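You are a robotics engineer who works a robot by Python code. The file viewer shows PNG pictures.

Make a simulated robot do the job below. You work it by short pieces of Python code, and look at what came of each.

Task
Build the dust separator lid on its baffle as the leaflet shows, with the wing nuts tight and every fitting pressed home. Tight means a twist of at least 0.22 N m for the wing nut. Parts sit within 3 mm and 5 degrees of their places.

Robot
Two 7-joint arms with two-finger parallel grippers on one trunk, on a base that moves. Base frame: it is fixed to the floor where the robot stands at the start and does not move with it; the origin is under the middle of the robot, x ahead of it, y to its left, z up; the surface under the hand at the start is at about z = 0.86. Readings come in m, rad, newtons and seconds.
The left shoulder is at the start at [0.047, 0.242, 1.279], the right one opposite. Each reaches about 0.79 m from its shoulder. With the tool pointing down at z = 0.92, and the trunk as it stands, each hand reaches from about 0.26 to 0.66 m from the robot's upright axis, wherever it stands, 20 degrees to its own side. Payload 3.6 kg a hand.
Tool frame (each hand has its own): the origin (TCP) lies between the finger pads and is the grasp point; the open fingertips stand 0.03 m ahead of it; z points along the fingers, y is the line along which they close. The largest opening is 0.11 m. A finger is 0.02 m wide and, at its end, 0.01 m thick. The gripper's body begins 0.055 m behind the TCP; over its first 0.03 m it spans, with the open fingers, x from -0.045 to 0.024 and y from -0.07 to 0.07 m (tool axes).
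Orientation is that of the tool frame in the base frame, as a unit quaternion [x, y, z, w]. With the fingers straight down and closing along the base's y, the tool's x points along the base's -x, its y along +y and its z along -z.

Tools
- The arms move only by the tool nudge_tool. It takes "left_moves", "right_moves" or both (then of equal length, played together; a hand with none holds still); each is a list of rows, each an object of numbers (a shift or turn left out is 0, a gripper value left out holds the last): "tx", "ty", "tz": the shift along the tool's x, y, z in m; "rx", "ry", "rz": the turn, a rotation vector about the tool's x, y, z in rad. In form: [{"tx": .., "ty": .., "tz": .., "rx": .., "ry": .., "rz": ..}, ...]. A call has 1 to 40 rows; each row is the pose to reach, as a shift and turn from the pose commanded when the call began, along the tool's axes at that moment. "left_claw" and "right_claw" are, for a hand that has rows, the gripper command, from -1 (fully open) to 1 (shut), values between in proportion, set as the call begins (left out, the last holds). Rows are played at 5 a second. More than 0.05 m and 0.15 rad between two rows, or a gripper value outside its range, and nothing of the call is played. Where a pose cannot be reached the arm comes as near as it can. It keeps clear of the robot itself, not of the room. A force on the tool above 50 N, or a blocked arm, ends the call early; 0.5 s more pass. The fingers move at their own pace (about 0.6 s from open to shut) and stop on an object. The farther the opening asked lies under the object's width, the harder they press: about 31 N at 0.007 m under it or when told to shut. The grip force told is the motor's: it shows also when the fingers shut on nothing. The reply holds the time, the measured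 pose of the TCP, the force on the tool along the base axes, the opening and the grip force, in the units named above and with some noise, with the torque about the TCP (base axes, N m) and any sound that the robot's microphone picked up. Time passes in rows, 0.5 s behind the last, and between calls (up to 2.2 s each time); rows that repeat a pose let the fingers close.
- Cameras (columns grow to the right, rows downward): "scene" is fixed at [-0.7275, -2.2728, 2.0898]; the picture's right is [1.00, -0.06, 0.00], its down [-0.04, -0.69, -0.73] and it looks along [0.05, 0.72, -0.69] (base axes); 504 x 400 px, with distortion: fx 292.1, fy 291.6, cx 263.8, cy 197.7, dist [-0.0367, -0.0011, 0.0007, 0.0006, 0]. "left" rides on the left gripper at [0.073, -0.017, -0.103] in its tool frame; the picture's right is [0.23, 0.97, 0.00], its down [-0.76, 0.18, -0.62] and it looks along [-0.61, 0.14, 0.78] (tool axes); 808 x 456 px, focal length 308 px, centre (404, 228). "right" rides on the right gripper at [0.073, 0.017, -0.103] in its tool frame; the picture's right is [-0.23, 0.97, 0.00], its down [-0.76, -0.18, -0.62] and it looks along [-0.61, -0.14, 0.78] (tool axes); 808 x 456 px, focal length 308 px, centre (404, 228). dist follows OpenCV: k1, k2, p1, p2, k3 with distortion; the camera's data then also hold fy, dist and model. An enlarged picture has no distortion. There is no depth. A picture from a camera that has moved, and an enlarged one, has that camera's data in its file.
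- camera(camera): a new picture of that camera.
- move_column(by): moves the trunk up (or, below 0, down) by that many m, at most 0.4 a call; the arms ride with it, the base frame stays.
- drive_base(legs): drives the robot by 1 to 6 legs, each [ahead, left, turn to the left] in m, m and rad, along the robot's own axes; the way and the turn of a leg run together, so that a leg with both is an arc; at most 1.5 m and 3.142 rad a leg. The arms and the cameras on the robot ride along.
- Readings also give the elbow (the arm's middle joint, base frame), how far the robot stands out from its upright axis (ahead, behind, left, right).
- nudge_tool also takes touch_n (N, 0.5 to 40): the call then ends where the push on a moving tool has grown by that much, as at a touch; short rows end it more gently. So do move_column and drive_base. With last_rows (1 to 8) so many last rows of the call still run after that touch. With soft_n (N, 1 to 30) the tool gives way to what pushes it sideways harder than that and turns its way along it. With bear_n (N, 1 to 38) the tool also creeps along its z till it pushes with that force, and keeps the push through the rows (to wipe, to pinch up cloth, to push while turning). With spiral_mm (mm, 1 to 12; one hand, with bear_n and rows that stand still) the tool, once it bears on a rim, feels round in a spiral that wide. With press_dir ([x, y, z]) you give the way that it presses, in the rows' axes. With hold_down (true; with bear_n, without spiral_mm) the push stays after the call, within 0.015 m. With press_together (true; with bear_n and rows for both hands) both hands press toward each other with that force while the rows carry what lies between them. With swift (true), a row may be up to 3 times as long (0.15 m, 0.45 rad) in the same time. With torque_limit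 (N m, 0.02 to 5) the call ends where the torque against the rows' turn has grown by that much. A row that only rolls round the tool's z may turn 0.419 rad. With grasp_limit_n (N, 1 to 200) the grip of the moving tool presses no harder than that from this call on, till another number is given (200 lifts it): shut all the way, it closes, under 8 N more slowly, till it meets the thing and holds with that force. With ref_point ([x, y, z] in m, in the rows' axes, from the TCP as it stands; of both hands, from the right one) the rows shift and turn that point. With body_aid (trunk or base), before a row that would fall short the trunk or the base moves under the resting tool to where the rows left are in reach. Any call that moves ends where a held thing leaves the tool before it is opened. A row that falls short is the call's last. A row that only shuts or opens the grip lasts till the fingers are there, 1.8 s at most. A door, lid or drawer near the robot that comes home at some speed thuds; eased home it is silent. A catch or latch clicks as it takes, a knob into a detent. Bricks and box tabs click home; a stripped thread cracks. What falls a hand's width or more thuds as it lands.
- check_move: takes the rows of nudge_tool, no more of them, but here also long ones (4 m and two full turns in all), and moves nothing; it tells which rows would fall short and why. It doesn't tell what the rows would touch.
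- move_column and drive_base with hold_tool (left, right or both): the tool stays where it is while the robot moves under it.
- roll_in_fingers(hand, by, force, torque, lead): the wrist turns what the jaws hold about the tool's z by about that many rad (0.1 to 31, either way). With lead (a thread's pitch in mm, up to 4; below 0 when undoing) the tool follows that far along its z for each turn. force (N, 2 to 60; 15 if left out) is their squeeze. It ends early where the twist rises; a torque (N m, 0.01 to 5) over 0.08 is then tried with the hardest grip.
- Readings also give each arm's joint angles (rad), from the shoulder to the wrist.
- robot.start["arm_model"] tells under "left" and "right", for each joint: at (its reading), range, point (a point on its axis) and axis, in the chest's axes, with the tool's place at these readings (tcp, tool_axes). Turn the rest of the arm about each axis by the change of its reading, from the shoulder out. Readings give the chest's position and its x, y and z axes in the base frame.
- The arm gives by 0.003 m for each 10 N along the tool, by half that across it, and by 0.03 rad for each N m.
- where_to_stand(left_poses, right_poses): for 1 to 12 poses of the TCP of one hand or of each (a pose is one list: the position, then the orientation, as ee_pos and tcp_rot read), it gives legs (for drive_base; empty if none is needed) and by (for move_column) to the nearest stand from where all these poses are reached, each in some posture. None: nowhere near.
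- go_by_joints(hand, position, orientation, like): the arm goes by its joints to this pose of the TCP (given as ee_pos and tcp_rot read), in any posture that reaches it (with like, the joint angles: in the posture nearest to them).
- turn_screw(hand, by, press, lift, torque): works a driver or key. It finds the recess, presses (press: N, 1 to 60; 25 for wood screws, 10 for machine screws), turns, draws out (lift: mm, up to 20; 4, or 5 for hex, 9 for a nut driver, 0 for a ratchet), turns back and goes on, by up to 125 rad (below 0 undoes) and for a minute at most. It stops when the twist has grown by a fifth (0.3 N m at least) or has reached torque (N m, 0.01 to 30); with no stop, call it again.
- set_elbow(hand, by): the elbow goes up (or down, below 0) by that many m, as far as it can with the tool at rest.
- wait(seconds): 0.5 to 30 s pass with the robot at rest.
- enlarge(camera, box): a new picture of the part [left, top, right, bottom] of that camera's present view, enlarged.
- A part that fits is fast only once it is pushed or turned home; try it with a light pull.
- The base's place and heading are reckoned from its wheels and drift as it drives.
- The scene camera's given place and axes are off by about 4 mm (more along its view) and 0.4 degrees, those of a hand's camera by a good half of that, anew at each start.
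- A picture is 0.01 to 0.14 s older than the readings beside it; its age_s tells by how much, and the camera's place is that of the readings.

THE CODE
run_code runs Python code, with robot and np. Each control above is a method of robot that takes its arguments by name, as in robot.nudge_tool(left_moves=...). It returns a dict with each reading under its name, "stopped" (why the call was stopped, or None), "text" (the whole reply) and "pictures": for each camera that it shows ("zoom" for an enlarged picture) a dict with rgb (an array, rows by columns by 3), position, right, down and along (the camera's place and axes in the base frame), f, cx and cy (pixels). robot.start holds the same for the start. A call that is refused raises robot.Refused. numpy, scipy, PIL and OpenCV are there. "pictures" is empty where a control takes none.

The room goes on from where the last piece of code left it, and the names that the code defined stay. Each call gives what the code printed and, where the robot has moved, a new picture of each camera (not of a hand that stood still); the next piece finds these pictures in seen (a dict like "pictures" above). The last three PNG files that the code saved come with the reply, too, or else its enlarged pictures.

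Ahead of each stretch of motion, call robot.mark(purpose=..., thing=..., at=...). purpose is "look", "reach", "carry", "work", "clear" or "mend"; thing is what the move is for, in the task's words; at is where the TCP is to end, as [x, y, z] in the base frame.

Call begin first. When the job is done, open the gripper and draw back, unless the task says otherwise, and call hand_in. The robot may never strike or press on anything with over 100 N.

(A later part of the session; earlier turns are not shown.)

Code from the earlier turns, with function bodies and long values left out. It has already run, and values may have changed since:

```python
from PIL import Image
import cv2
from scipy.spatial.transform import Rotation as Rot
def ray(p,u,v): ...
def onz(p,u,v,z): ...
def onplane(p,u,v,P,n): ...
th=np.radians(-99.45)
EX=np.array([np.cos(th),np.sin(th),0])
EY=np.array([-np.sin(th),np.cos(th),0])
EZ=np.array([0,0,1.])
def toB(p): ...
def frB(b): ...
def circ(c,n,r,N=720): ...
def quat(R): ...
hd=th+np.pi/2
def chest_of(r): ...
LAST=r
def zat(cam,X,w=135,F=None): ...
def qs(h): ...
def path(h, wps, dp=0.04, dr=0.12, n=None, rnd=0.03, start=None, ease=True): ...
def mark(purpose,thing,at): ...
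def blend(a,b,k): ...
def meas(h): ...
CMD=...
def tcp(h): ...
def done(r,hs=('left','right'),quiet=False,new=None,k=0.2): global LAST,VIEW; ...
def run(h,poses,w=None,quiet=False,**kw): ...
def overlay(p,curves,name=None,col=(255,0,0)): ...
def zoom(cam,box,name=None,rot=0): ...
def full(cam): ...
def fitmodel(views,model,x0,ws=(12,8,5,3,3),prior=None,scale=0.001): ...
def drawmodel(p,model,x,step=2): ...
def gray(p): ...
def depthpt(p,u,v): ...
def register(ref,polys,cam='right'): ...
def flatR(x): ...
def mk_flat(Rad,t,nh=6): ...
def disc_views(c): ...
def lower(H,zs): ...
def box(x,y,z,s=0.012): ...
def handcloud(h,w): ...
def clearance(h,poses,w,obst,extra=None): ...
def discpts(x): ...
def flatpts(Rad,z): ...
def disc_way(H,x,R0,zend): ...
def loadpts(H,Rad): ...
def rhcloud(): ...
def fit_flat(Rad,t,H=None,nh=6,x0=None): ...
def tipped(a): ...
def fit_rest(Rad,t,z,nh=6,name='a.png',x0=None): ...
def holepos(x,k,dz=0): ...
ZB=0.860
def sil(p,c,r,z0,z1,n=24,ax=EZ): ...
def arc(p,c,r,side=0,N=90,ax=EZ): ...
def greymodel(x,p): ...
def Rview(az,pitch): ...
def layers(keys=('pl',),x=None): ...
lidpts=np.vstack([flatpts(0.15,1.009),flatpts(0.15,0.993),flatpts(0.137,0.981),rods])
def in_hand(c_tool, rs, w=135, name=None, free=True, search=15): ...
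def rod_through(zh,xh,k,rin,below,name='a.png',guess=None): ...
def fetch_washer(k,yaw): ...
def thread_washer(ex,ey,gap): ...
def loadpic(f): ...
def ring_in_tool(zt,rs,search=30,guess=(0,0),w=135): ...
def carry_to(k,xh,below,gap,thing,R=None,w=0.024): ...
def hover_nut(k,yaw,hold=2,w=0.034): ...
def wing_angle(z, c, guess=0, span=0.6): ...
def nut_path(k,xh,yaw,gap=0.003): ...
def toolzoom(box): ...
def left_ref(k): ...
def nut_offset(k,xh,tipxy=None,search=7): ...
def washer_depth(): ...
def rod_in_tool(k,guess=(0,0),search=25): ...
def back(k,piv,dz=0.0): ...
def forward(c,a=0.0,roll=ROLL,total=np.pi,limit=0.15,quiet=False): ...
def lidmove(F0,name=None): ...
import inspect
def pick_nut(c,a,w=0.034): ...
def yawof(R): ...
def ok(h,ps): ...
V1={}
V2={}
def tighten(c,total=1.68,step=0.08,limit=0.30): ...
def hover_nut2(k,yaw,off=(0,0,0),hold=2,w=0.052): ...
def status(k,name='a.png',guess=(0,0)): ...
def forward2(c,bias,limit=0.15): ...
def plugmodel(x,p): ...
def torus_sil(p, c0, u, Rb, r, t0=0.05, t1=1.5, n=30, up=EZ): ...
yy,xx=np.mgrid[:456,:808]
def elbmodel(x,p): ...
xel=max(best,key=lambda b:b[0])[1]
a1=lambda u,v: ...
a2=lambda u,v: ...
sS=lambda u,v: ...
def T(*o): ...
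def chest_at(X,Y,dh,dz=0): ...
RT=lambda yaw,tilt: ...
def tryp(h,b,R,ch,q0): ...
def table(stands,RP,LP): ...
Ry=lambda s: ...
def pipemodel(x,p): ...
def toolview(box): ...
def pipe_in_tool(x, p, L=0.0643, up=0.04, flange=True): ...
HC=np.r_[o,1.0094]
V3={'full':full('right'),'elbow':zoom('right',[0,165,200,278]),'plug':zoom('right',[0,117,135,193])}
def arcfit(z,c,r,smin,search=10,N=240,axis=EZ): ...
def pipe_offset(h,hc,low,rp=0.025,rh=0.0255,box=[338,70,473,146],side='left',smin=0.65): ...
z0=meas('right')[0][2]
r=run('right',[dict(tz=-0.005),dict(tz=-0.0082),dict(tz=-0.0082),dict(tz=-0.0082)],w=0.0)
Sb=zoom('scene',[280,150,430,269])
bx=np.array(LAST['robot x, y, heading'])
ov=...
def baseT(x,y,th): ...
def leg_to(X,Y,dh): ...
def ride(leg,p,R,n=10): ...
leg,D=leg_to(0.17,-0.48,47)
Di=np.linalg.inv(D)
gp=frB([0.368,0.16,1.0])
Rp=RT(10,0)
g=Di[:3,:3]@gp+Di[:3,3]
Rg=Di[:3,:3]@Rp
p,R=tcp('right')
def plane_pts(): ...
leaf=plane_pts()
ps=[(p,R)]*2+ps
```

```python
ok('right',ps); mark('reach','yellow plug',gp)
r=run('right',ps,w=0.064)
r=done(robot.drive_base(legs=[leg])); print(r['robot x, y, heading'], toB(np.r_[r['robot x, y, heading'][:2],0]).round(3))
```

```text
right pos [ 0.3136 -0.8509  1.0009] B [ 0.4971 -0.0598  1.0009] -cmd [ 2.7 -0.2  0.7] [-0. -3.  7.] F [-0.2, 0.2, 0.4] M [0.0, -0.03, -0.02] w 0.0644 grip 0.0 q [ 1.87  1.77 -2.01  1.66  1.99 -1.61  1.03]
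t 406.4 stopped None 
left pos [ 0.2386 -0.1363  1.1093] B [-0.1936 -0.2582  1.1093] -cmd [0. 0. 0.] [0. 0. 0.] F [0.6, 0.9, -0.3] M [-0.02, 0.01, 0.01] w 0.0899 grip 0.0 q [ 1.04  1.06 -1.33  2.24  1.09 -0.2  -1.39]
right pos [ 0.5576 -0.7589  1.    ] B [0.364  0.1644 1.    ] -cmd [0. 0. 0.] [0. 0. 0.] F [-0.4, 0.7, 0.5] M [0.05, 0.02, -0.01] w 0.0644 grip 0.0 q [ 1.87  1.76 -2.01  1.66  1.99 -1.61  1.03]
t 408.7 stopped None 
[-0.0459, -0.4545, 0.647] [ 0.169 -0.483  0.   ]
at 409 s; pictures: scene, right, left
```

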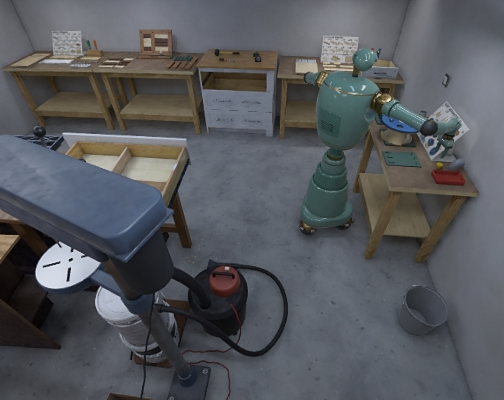

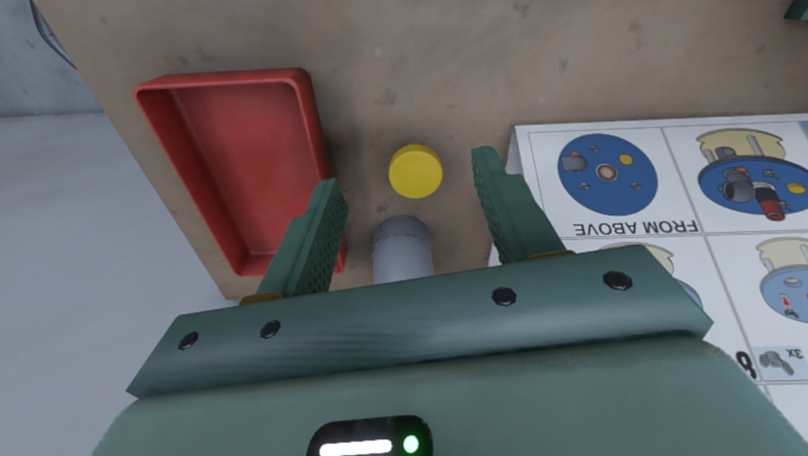

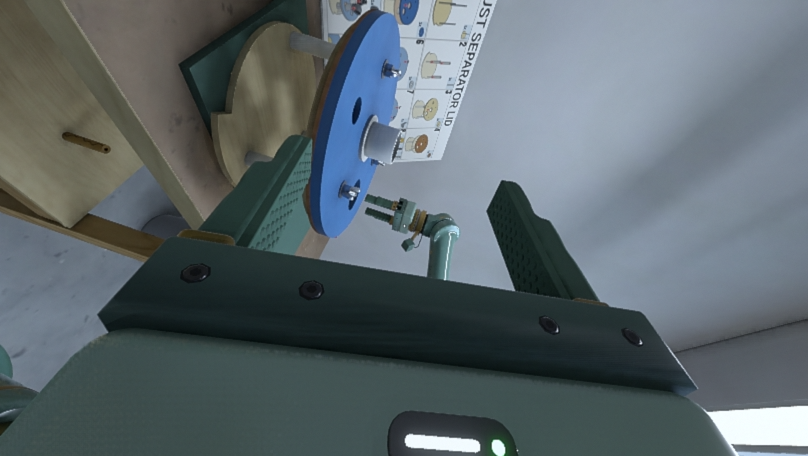

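```python
zp=zoom('right',[348,133,483,209]); 
def plugmodel2(x,p):
    c=np.r_[x[:2],ZB]; h,rc,tc=0.0303,x[2],0.012; d=(p['position']-c)*[1,1,0]; d/=np.linalg.norm(d)
    C=circ(c+[0,0,h-0.0006],EZ,rc-0.0002,90); s=(C-c)@d/rc; C2=circ(c+[0,0,h-tc+0.0006],EZ,rc-0.0001,90)
    return [(C,s<0.0),(C2,s>0.3)]
c0=onz(zp,405,235,ZB+0.03); x,st,sd=fitmodel([zp],plugmodel2,np.r_[c0[:2],0.021],ws=(16,10,6,3)); print('plug',toB(np.r_[x[:2],0]),x[2],st); xpl2=x
zl=zoom('left',[270,10,470,240]); print(zl['rgb'].shape)
hcB=toB(HC); hcB[:2]=(-0.0008,-0.0012); angl=0.005
def lidmodel(x,p,pipe=True):
    c=np.r_[x[:2],1.0094+x[3]]; a=th+x[2]; out=[]
    def hole(r_,az): return c+r_*np.array([np.cos(a+np.radians(az)),np.sin(a+np.radians(az)),0])
    out.append(arc(p,hole(0.085,-148),0.0155,0)); out.append(arc(p,c,0.150,1,N=180)); 
    C,v=arc(p,c,0.150,-1,N=180); out.append((C,v))
    out+= [arc(p,c+[0,0,0.0],0.033,1)]+sil(p,c,0.025,0.008,0.04)
    for az in (-80,145): out.append(arc(p,hole(0.092,az)+[0,0,0.002],0.012,1,N=40))
    return out
x0=np.r_[frB(hcB)[:2],angl,0]
Image.fromarray(drawmodel(zp,plugmodel2,xpl2)).save('a.png'); Image.fromarray(drawmodel(zl,lidmodel,x0,1)).save('b.png')
```

```text
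plug [0.3575 0.2055 0.    ] 0.02106092736154785 {0: (45, 1.0), 1: (36, 1.0)}
(456, 808, 3)
at 409 s; pictures: a.png, b.png
```

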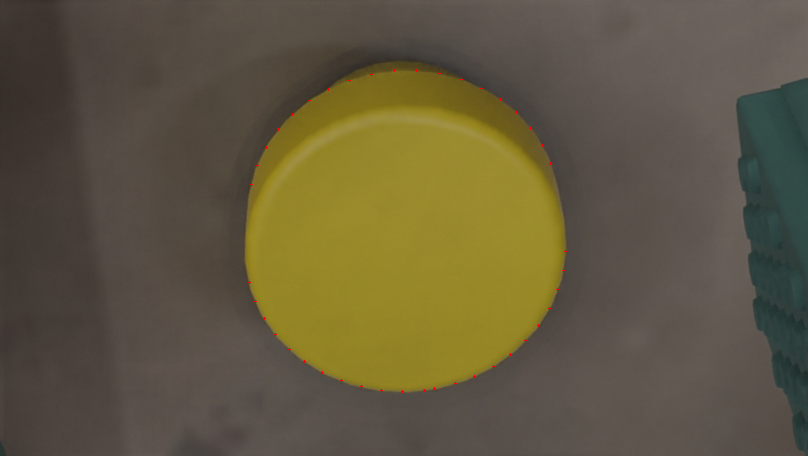

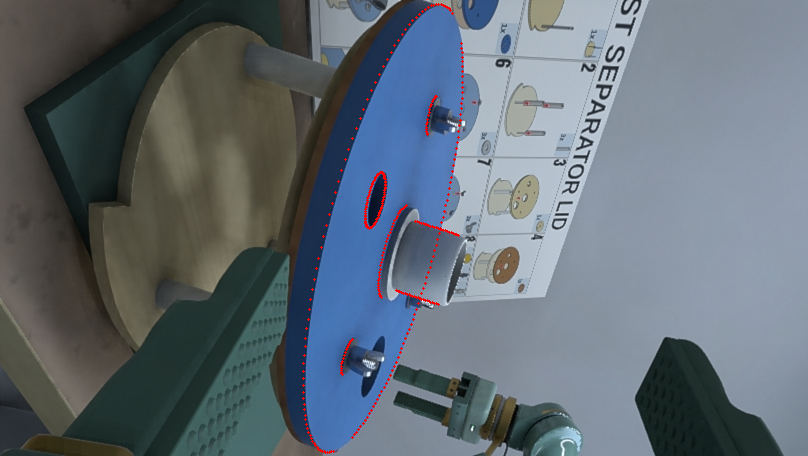

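```python
xl,st,sd=fitmodel([zl],lidmodel,x0,ws=(6,4,3),prior=lambda x:(x-x0)/np.r_[0.003,0.003,0.02,0.001]); print('lid',toB(np.r_[xl[:2],0]),xl[2:],st)
def holeW(k,x=None):
    x=xl if x is None else x; r_,az={'pl':(0.085,-148),'in':(0.092,-25),'c':(0,0)}[k]; a=th+x[2]+np.radians(az); return np.r_[x[:2]+r_*np.array([np.cos(a),np.sin(a)]),1.0094]
print('plug hole',toB(holeW('pl')))
def elbpts(x):
    c=np.r_[x[:2],ZB]; az,rs,h,Rb,r=x[2:7]; u=np.cos(az)*EX+np.sin(az)*EY; P=[circ(c+[0,0,z],EZ,rs,24) for z in (0,0.015,0.03)]
    for t in np.linspace(0,np.pi/2,10):
        e1=-u*np.cos(t)+EZ*np.sin(t); P.append(circ(c+[0,0,h]+Rb*u+Rb*e1,u*np.sin(t)+EZ*np.cos(t),rs,24))
    return np.vstack(P)
xe=xel.copy(); xe[2]=np.radians(103); xe[5]=0.042
red=np.array([frB([X,Y,0.897]) for X in np.arange(0.425,0.55,0.01) for Y in np.arange(0.125,0.32,0.01)])
Rk=RT(48,0); g=np.r_[xpl2[:2],ZB+0.018+0.0015+0.03]; p,R=tcp('right')
ps=path('right',[(g+[0,0,0.035],Rk),(g,Rk)],dp=0.03,dr=0.14,rnd=0.012)
clearance('right',ps,0.064,dict(leaf=leaf,elbow=elbpts(xe),red=red)); ok('right',ps)
V4={'full':full('right'),'elbow':zoom('right',[335,205,470,281])}
```

```text
lid [0.0005 0.0003 0.    ] [-0.0072  0.0005] {0: (90, 1.0), 1: (77, 0.96), 2: (69, 0.91), 3: (41, 1.0), 4: (20, 0.8), 5: (24, 1.0), 6: (18, 0.06), 7: (18, 0.33)}
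plug hole [-0.0719 -0.0443  1.0094]
leaf: fingers 0.043@7 body 0.029@7
elbow: fingers 0.021@7 body 0.018@7
red: fingers 0.031@7 body 0.068@7
at 409 s; pictures: scene, 1359_zoom.png
```

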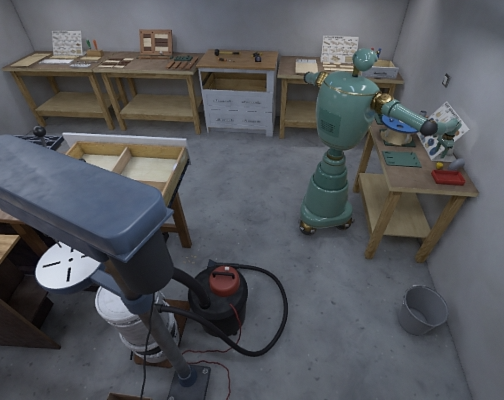

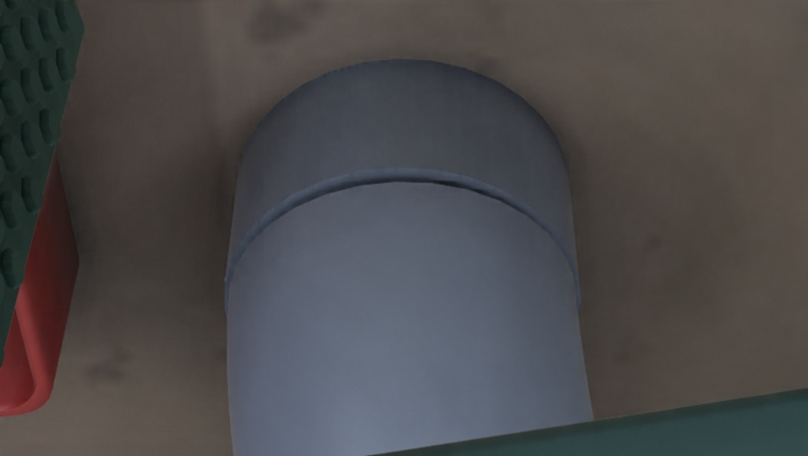

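```python
V4['elbow']['mask']=yy<(445-(xx-370)*68/438)
V3['elbow']['mask']=np.ones((456,808),bool)
Image.fromarray(V3['elbow']['rgb']).save('c.png')
vs=[V1['elbow'],V2['elbow'],V4['elbow']]
def elbm(x,p):
    xx_=np.array(x[:7]); 
    if p is V4['elbow']: xx_[:2]+=x[7:9]
    return elbmodel(xx_,p)
for az,Rb in ((112,0.035),(100,0.042)):
    x0=np.r_[xel[:2],np.radians(az),0.029,0.03,Rb,0.0277,0,0]
    x,st,sd=fitmodel(vs,elbm,x0,ws=(20,12,8,5,3),scale=np.r_[0.001,0.001,0.02,0.001,0.001,0.001,0.001,0.001,0.001],prior=lambda x:x[7:]/0.001); print(round(sum(n*f for n,f in st.values())),toB(np.r_[x[:2],0]).round(4),np.degrees(x[2]).round(1),x[3:].round(4),st)
xel2=x
Image.fromarray(np.vstack([drawmodel(v,elbm,x) for v in vs[1:]]+[drawmodel(V3['elbow'],elbm,x)])).save('b.png')
```

```text
282 [0.3709 0.2933 0.    ] 113.7 [ 0.0287  0.031   0.0344  0.0277 -0.0009 -0.0011] {0: (117, 0.76), 1: (89, 0.43), 2: (48, 1.0), 3: (67, 0.6), 4: (68, 0.51), 5: (57, 0.53), 6: (13, 0.15)}
281 [0.3709 0.2933 0.    ] 115.0 [ 0.0287  0.0309  0.0351  0.0277 -0.0009 -0.0011] {0: (117, 0.76), 1: (90, 0.4), 2: (48, 1.0), 3: (68, 0.59), 4: (66, 0.5), 5: (53, 0.58), 6: (11, 0.36)}
at 409 s; pictures: c.png, b.png
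```

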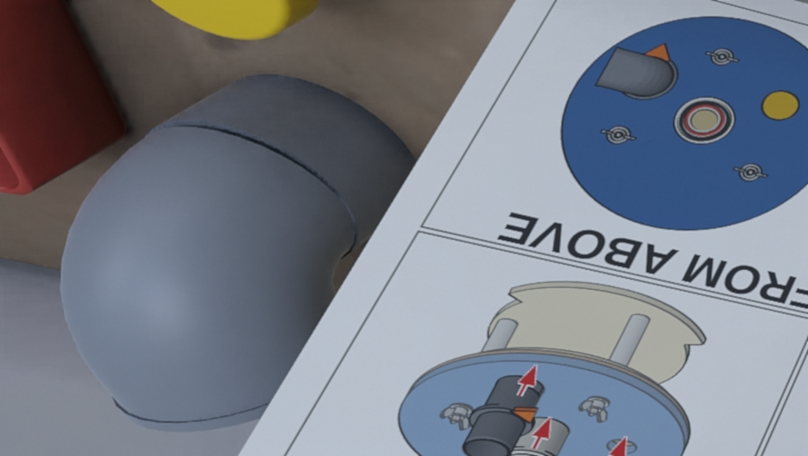

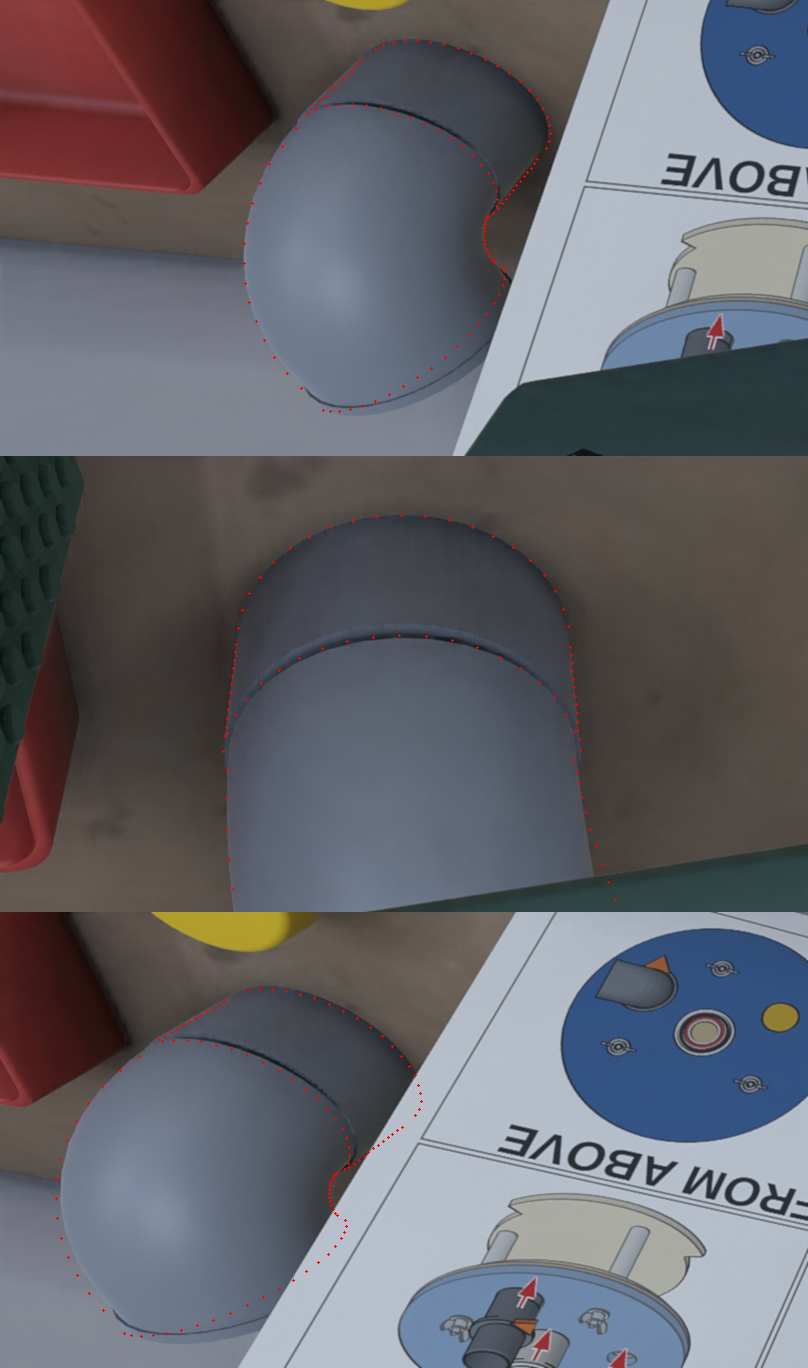

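```python
mark('reach','yellow plug',g)
r=run('right',ps,w=0.060); assert np.linalg.norm(r['right_wrist_force'])<2.5
def plug_in_tool(x,p):
    n=np.array([x[3],x[4],1.0]); n/=np.linalg.norm(n); c=x[:3]   # c: centre of the cap's top
    def a(cc,r,lo,hi):
        C=circ(cc,n,r,120); d=p['position']-cc; d-=(d@n)*n; d/=np.linalg.norm(d); s=((C-cc)@d)/r; return (C,(s>lo)&(s<hi))
    return [a(c+0.0004*n,0.0206,-2,-0.5),a(c+0.0114*n,0.0209,0.5,2),a(c+0.029*n,0.015,0.85,2)]
zt=toolzoom([305,115,505,228]); pm,Rm=meas('right'); x0=np.r_[Rm.T@(np.r_[xpl2[:2],ZB+0.0303]-pm),0,0]; print(x0.round(4))
x,st,sd=fitmodel([zt],plug_in_tool,x0,ws=(12,8,5,3),prior=lambda x:(x-x0)/np.r_[0.003,0.003,0.001,0.003,0.003]); print((x*1000).round(2),st)
Image.fromarray(drawmodel(zt,plug_in_tool,x)).save('a.png')
```

```text
right pos [ 0.5997 -0.7601  0.9098] B [0.3578 0.2061 0.9098] -cmd [ 0.5 -0.3  0.3] [ 2.  0. -3.] F [0.7, -0.6, 0.6] M [0.02, -0.02, 0.0] w 0.06 grip 0.0 q [ 1.67  1.48 -2.21  1.31  2.07 -1.14  0.07]
t 410.7 stopped None 
[0.0002 0.0006 0.0195 0.     0.    ]
[  0.25   0.59  19.53 -17.8   -1.34] {0: (33, 1.0), 1: (39, 0.92), 2: (21, 1.0)}
at 411 s; pictures: scene, right, a.png
```

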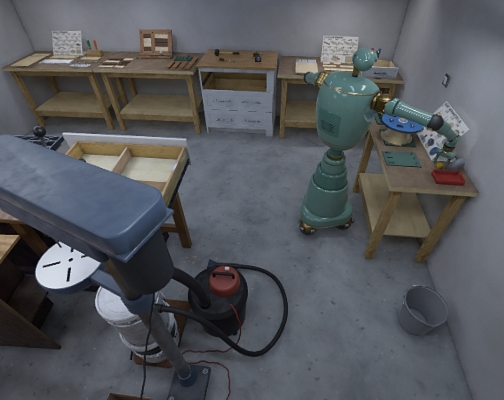

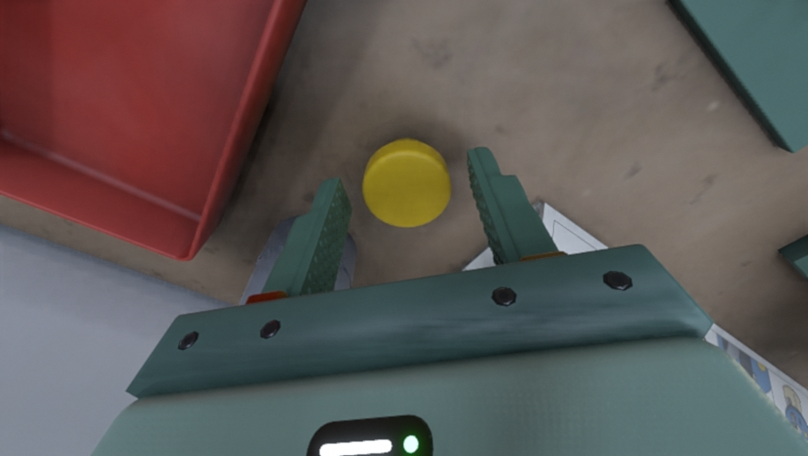

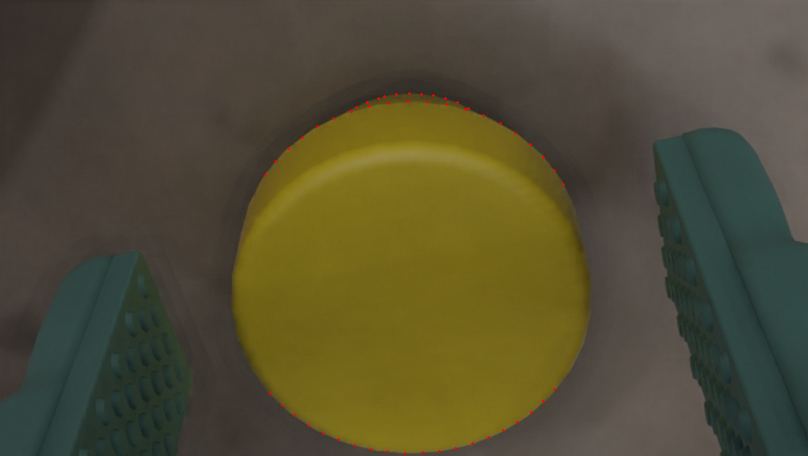

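```python
xref=x.copy(); r=run('right',[dict(ty=0.0004)],w=0.0,grasp_limit_n=200); assert 0.038<r['right_width']<0.044
zt=toolzoom([305,115,505,228]); xq,st,sd=fitmodel([zt],plug_in_tool,xref,ws=(8,5,3),prior=lambda x:(x-xref)/np.r_[0.003,0.003,0.0007,0.01,0.01]); print((xq*1000).round(2),st)
low=xq[:3]+0.0303*np.r_[xq[3:5]-xref[3:5],1]; print('low',low*1000)
HP=holeW('pl'); g=HP+[0,0,0.004]-Rk@low; p,R=tcp('right')
pipeW=np.vstack([circ(holeW('c')+[0,0,z],EZ,rr,30) for z,rr in ((0.005,0.033),(0.015,0.025),(0.03,0.025),(0.045,0.025))])
ps=path('right',[(p+[0,0,0.04],Rk),(frB([0.32,0.12,1.04]),Rk),(frB([0.17,0.01,1.12]),Rk),(np.r_[(g+0.012*EX)[:2],1.125],Rk),(g,Rk)],dp=0.04,rnd=0.025); ps+=[ps[-1]]
load=np.vstack([circ(low,EZ,0.015,24),circ(xq[:3]+[0,0,0.012],EZ,0.021,24)])
clearance('right',ps[:-3],0.042,dict(lid=lidpts,pipe=pipeW,leaf=leaf,elbow=elbpts(xel2)),extra=load); ok('right',ps); mark('carry','yellow plug',g)
r=run('right',ps,w=0.0); assert 0.038<r['right_width']<0.044
zh=toolzoom([338,110,473,186]); Image.fromarray(zh['rgb']).save('a.png'); zl=zat('left',HP+[0,0,0.012],135); Image.fromarray(zl['rgb']).save('b.png')
```

```text
right pos [ 0.6002 -0.76    0.9101] B [0.3576 0.2065 0.9101] -cmd [ 0.9 -0.4  0.4] [ 1.  0. -4.] F [-0.4, 0.1, -0.2] M [-0.03, -0.02, -0.01] w 0.0402 grip 30.8 q [ 1.66  1.48 -2.21  1.31  2.07 -1.14  0.07]
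t 411.6 stopped None 
[  0.29   0.22  18.79 -18.01  -5.5 ] {0: (28, 1.0), 1: (40, 0.93), 2: (20, 1.0)}
low [ 0.2836  0.0894 49.0941]
lid: fingers 0.068@15 body 0.124@5 load 0.049@15
pipe: fingers 0.031@15 body 0.108@15 load 0.020@13
leaf: fingers 0.050@0 body 0.036@0 load 0.054@1
elbow: fingers 0.030@0 body 0.040@0 load 0.040@0
right pos [ 0.4277 -0.2913  1.0626] B [-0.0739 -0.0449  1.0626] -cmd [-0.5  1.6  0.1] [ 2.  0. -4.] F [1.1, 0.7, 0.0] M [0.0, 0.0, 0.03] w 0.0402 grip 30.6 q [ 1.66  0.62 -1.66  1.73  2.13 -1.79  1.65]
t 415.9 stopped None
at 416 s; pictures: scene, right, a.png, b.png
```

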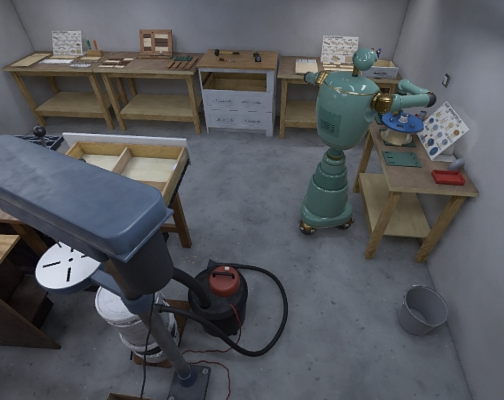

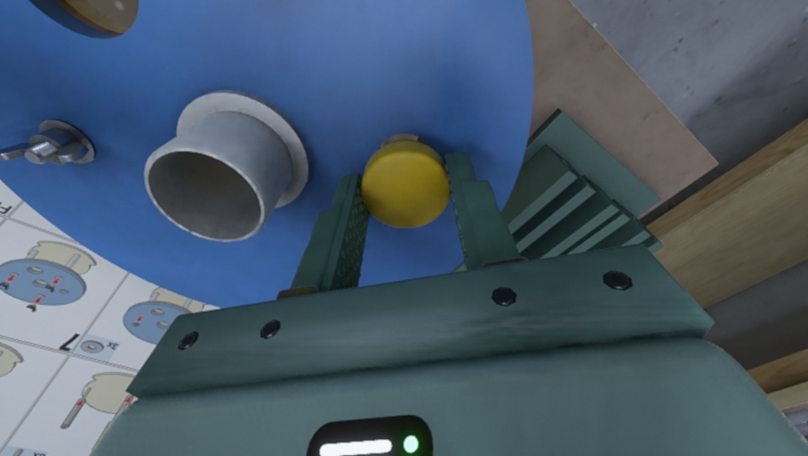

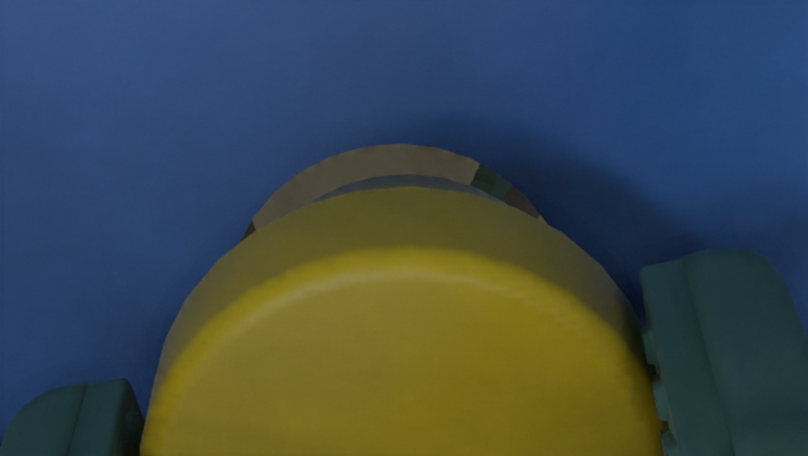

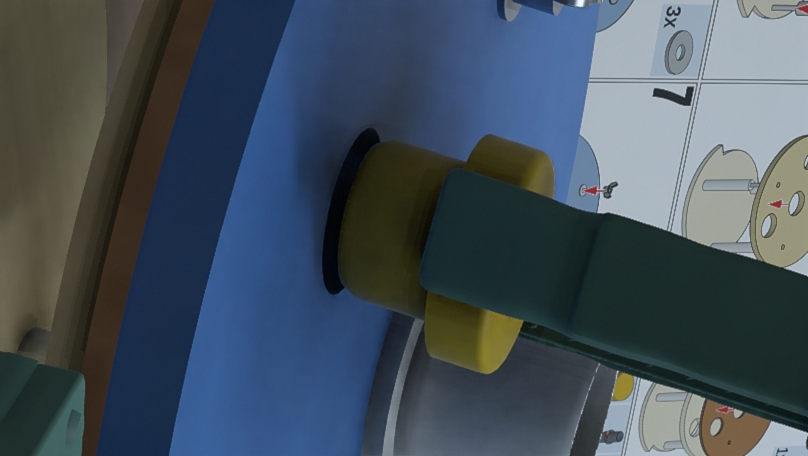

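```python
def stem_offset(h,hc,low,rp,rh,box,side='left',smin=0.55,zr=(0.003,0.011),ch_=0.0015,wz=135):
    p,R=blend(meas(h),tcp(h),0.4); zh=toolzoom(box); n=R.T@(-EZ); cp=low
    c0=R.T@(hc-p); fh=arcfit(zh,c0,rh,smin,16,axis=n); ch=onplane(zh,*fh['uv'],c0,n); e0=ch-n*(ch[2]-cp[2])-cp
    print('own cam: hole',(ch*1000).round(2),round(fh['inl'],2),'=> hole - stem (tool xy)',(e0[:2]*1000).round(2))
    ims=[overlay(zh,[circ(cp,EZ,rp,60),circ(ch,n,rh,60)])[80:340]]
    zl=zat(side,hc+[0,0,0.012],wz); f=arcfit(zl,hc,rh,-0.15,16); o,d=ray(zl,*f['uv']); H2=o+d*((hc-o)@d)
    L2=H2+R@(cp-ch); v=(zl['position']-H2)*[1,1,0]; v/=np.linalg.norm(v); t=np.cross(EZ,v); ax=-R[:,2]
    def model(x,pp):
        c=L2+x[0]*t+x[1]*EZ; return sil(pp,c,rp+x[2],*zr,ax=ax)+[arc(pp,c,rp-ch_+x[2],1,ax=ax)]
    x,st,sd=fitmodel([zl],model,np.zeros(3),ws=(8,5,3),prior=lambda x:x/np.r_[0.003,0.003,0.0005]); e=R.T@(H2-(L2+x[0]*t+x[1]*EZ))
    print('side cam: hole - end (tool)',(e*1000).round(2),'measured along tool',(R.T@t).round(2),'hole inl',round(f['inl'],2),st,'dr %.2f'%(x[2]*1000))
    ims.append(overlay(zl,[circ(H2,EZ,rh,60)]+[C[vis] for C,vis in model(x,zl)])); Image.fromarray(np.vstack(ims)).save('a.png'); return e0[:2],e
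er,el=stem_offset('right',HP,low,0.015,0.0155,[338,110,473,186])
```

```text
own cam: hole [-0.02 -0.61 53.19] 0.89 => hole - stem (tool xy) [-0.31 -0.69]
side cam: hole - end (tool) [ 0.03 -0.72  2.37] measured along tool [ 1.   -0.09 -0.  ] hole inl 0.99 {0: (24, 1.0), 1: (24, 1.0), 2: (41, 1.0)} dr -0.14
at 416 s; pictures: a.png
```

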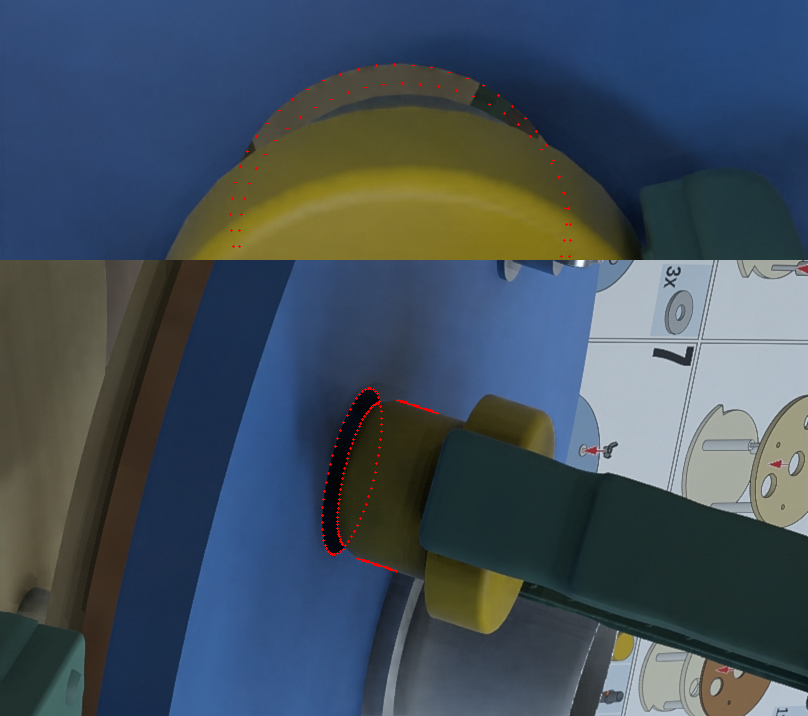

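```python
z0=meas('right')[0][2]; mark('work','yellow plug',tcp('right')[0]-[0,0,0.022])
rows=[dict(tx=-0.00005,ty=-0.00055,tz=t) for t in (0.0006,0.002,0.005,0.010,0.015,0.019,0.022,0.0245,0.027)]
r=run('right',rows,w=0.0,touch_n=12); print('down',(z0-meas('right')[0][2])*1000)
zl=zat('left',HP+[0,0,0.012],135); Image.fromarray(zl['rgb']).save('a.png')
```

```text
right pos [ 0.4287 -0.2934  1.0391] B [-0.072  -0.0436  1.0391] -cmd [ 0.2 -0.1  3.6] [ 1. -2. -3.] F [1.9, -1.7, 11.2] M [-0.13, 0.01, 0.04] w 0.0403 grip 30.8 q [ 1.61  0.62 -1.67  1.71  2.06 -1.75  1.63]
t 418.0 stopped None 
down 23.543405520280114
at 418 s; pictures: scene, right, a.png
```

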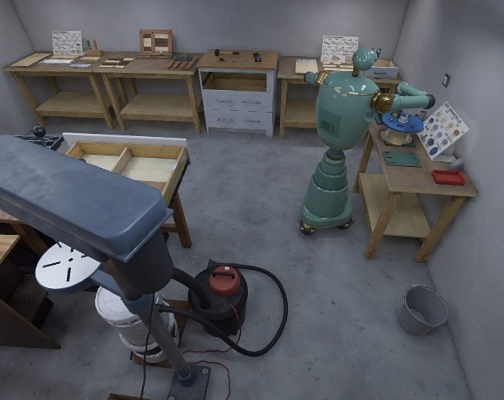

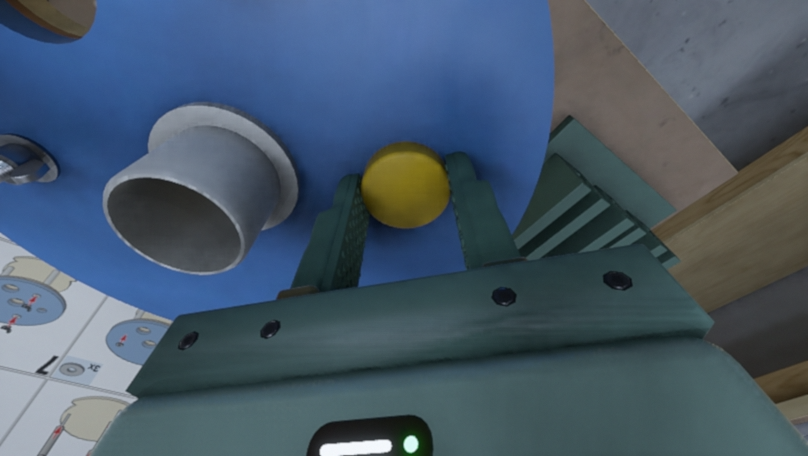

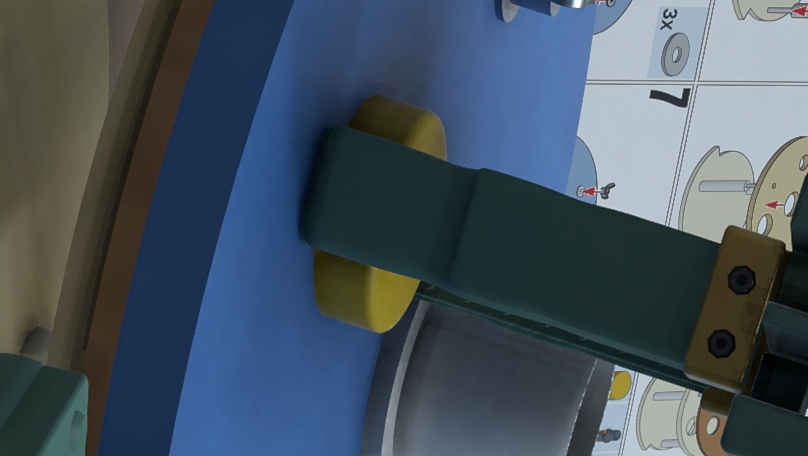

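```python
print(LAST['text'][-300:])
zt=toolzoom([305,115,505,228]); m2=lambda x,p:plug_in_tool(x,p)[:2]
x,st,sd=fitmodel([zt],m2,xq,ws=(12,8,5,3),prior=lambda x:(x-xq)/np.r_[0.003,0.003,0.005,0.005,0.005]); print((x*1000).round(2),st,'before',(xq*1000).round(2))
Image.fromarray(drawmodel(zt,m2,x)).save('a.png')
def capmodel(x,p):
    c=HP+np.r_[x[:2],x[2]]; return [arc(p,c+[0,0,0.0004],0.0208,1),arc(p,c+[0,0,0.0116],0.0206,-1)]+sil(p,c,0.021,0.002,0.010)
Image.fromarray(drawmodel(zl,capmodel,np.zeros(3))).save('b.png')
```

```text
the tool's z of: [1.745, -5.061]
trunk travel left (down, up): [-0.389, 0.374]
robot x, y, heading: [-0.0459, -0.4543, 0.647]
stands out: [0.529, 0.291, 0.566, 0.465]
chest position: [-0.0227, -0.4381, 1.2777]
chest axes: [[0.7943, 0.6025, -0.0779], [-0.6043, 0.7967, 0.0001], [0.0622, 0.047, 0.997]]
[ 0.2   0.23 18.47  1.08 -5.83] {0: (28, 1.0), 1: (40, 1.0)} before [  0.29   0.22  18.79 -18.01  -5.5 ]
at 418 s; pictures: a.png, b.png
```

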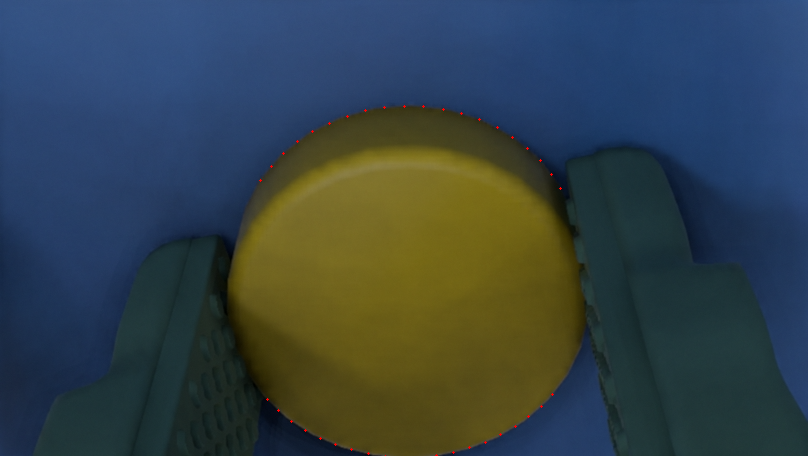

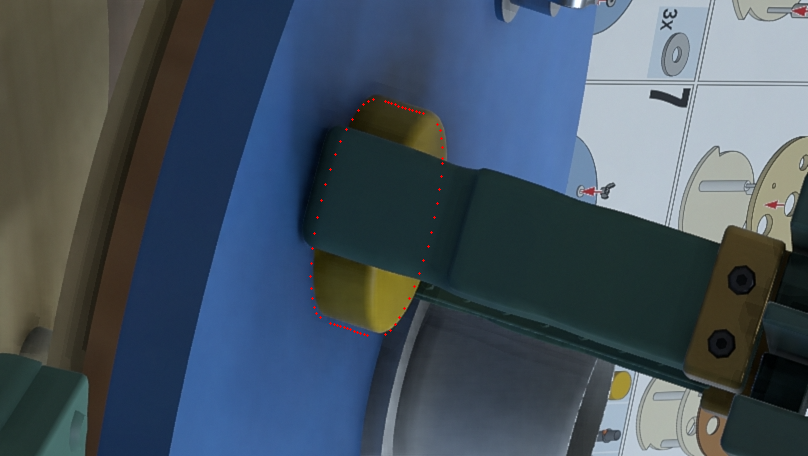

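```python
print([l for l in LAST['text'].split('\n') if 'hear' in l or 'sound' in l])
z0=meas('right')[0][2]
r=run('right',[dict(tz=-0.003),dict(tz=-0.0052),dict(tz=-0.0052),dict(tz=-0.0052)],w=0.0); print('up',(meas('right')[0][2]-z0)*1000,r.get('right_mean force'))
zl=zat('left',HP+[0,0,0.012],135); Image.fromarray(drawmodel(zl,capmodel,np.zeros(3))).save('b.png')
```

```text
[]
right pos [ 0.4294 -0.2919  1.0397] B [-0.0736 -0.0432  1.0397] -cmd [ 0.7  1.1 -0.8] [ 1.  1. -3.] F [-0.7, -0.2, 0.1] M [-0.04, 0.03, -0.02] w 0.0405 grip 31.1 q [ 1.61  0.62 -1.67  1.72  2.07 -1.75  1.63]
t 418.9 stopped None 
up 0.6463924652835296 [0.18, 0.04, 0.18]
at 419 s; pictures: scene, b.png
```

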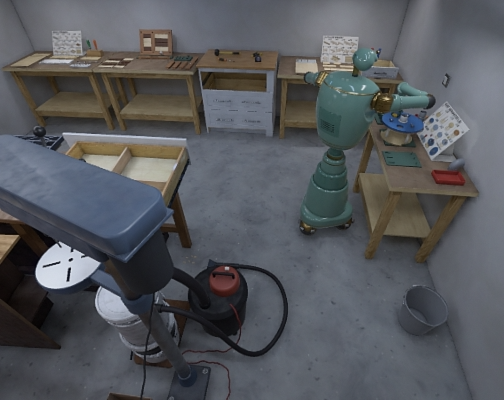

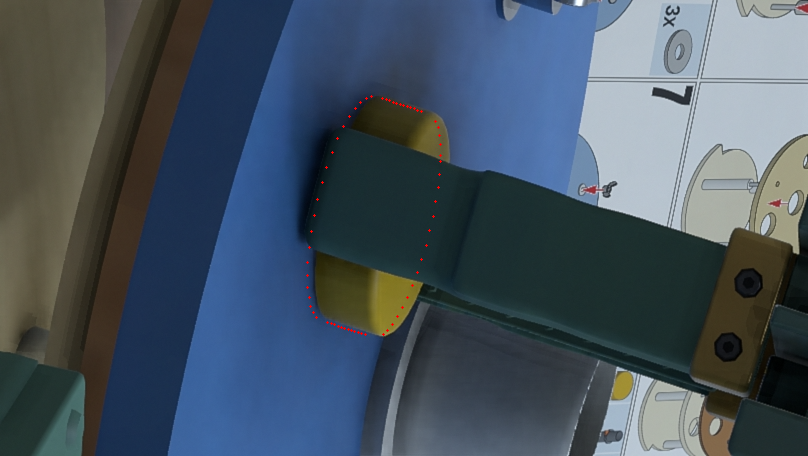

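```python
mark('work','yellow plug',np.r_[tcp('right')[0][:2],1.0514])
r=run('right',[dict(tz=0.0008),dict(tz=-0.004),dict(tz=-0.013),dict(tz=-0.016)],w=0.050)
assert meas('right')[0][2]-0.03>1.0214+0.003
z0=meas('right')[0][2]; d=z0-1.0514
r=run('right',[dict(tz=0.0),dict(tz=0.0)]+[dict(tz=float(d+t)) for t in (-0.002,0.0,0.002,0.004,0.006,0.008)],w=0.010,touch_n=20); print('tips at',meas('right')[0][2]-0.03)
zl=zat('left',HP+[0,0,0.012],135); Image.fromarray(drawmodel(zl,capmodel,np.zeros(3))).save('b.png')
```

```text
right pos [ 0.4282 -0.2938  1.056 ] B [-0.0715 -0.0441  1.056 ] -cmd [-0.4 -0.6 -0.4] [ 1.  1. -3.] F [0.0, -0.6, -1.2] M [0.04, -0.01, 0.04] w 0.0501 grip 0.1 q [ 1.65  0.62 -1.67  1.73  2.11 -1.78  1.65]
t 420.4 stopped None 
right pos [ 0.4288 -0.2924  1.0519] B [-0.073  -0.0437  1.0519] -cmd [0.2 0.8 8.1] [ 2. -1.  7.] F [0.4, -2.8, 18.6] M [-0.21, 0.0, -0.01] w 0.0104 grip 0.3 q [ 1.64  0.62 -1.66  1.72  2.09 -1.77  1.63]
t 422.5 stopped None ['heard: snap']
tips at 1.0218800909732857
at 423 s; pictures: scene, right, b.png
```

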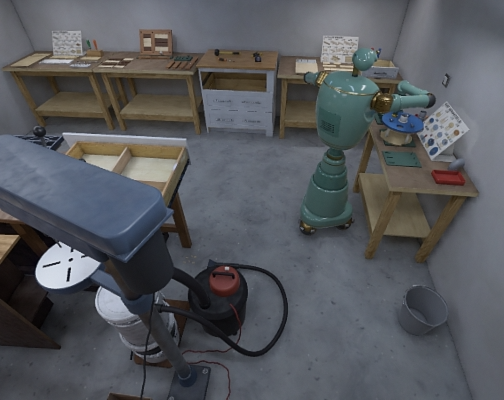

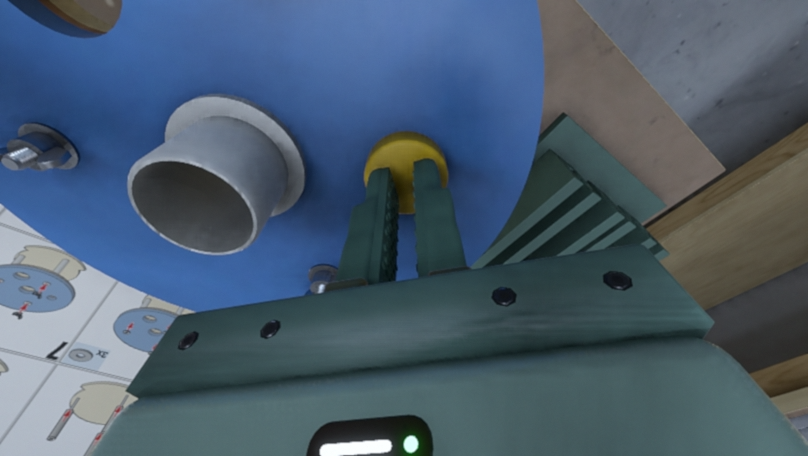

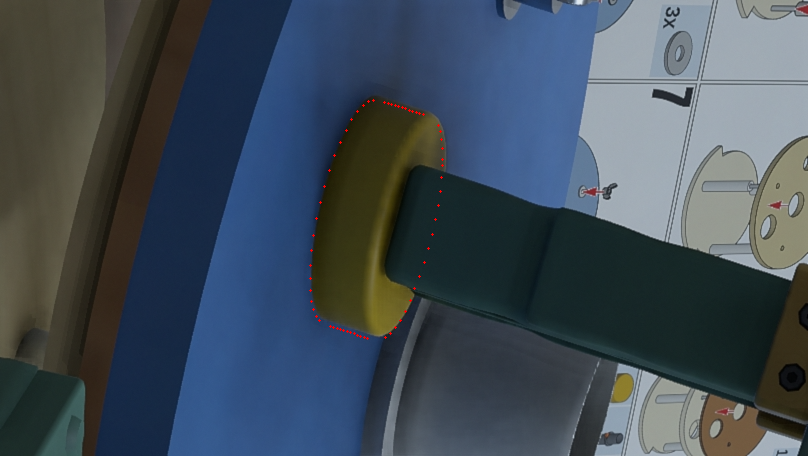

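```python
CMD['right']=meas('right'); p,R=tcp('right')
def elb_grasp(c,az,tilt=10,u0=0.009,hz=0.033):
    u=np.cos(az)*EX+np.sin(az)*EY; Rg=RT(np.degrees(az)-90,tilt); return c+u0*u+[0,0,hz]-0.03*Rg[:,2],Rg
cE=np.r_[xel2[:2]+xel2[7:9],ZB]; gE,RE=elb_grasp(cE,np.radians(110)); hov=gE-0.085*RE[:,2]+0.006*EX
wall=np.array([frB([X,0.385,Z]) for X in np.arange(0.1,0.6,0.015) for Z in np.arange(0.86,1.4,0.015)])
ps=path('right',[(p+[0,0,0.055],R),(frB([0.13,0.0,1.115]),RT(38,3)),(frB([0.375,0.16,1.04]),RT(24,9)),(hov,RE)],dp=0.042,rnd=0.03)
OB=dict(lid=lidpts,pipe=pipeW,leaf=leaf,elbow=elbpts(xel2),wall=wall,red=red)
clearance('right',ps[1:],0.078,OB); print(toB(hov),toB(gE)); clearance('right',[(gE,RE),((gE+hov)/2,RE)],0.078,dict(leaf=leaf,wall=wall,red=red))
print(tryp('right',toB(gE),RE,chest_of(LAST),qs('right'))[:3]); ok('right',ps)
```

```text
lid: fingers 0.055@7 body 0.129@7
pipe: fingers 0.023@0 body 0.107@0
leaf: fingers 0.046@15 body 0.025@16
elbow: fingers 0.038@16 body 0.113@16
wall: fingers 0.072@16 body 0.046@16
red: fingers 0.078@16 body 0.159@16
[0.3819 0.2823 1.0063] [0.3709 0.2962 0.9225]
leaf: fingers 0.046@1 body 0.024@1
wall: fingers 0.058@0 body 0.033@0
red: fingers 0.007@0 body 0.076@0
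(array([ 1.2439,  1.3235, -1.7173,  0.8576,  2.1745, -1.0895,  0.2329]), np.float64(4.843105396332565e-16), np.float64(0.6878767503079568))
at 423 s; pictures: scene
```

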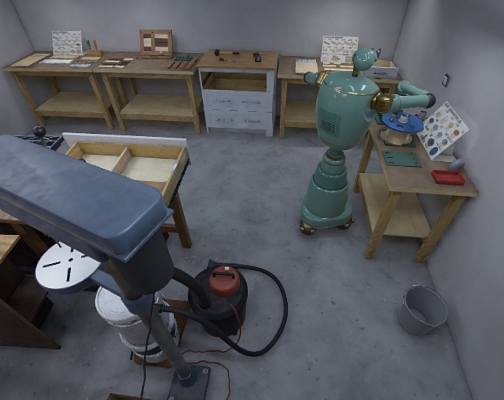

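```python
mark('reach','grey elbow',gE)
r=run('right',ps,w=0.072)
V5={'full':full('right'),'elbow':zat('right',cE+[0,0,0.05]+0.012*EY,260)}
Image.fromarray(drawmodel(V5['elbow'],elbmodel,np.r_[cE[:2],xel2[2:7]])).save('a.png')
```

```text
right pos [ 0.6681 -0.7995  1.0006] B [0.3846 0.2803 1.0006] -cmd [-2.5 -2.3 -5.6] [-1.  1. -7.] F [0.7, 0.9, 0.3] M [-0.04, 0.02, 0.01] w 0.0722 grip 0.0 q [ 1.67  1.54 -1.91  1.15  2.06 -1.31  0.44]
t 426.6 stopped None
at 427 s; pictures: scene, right, a.png
```

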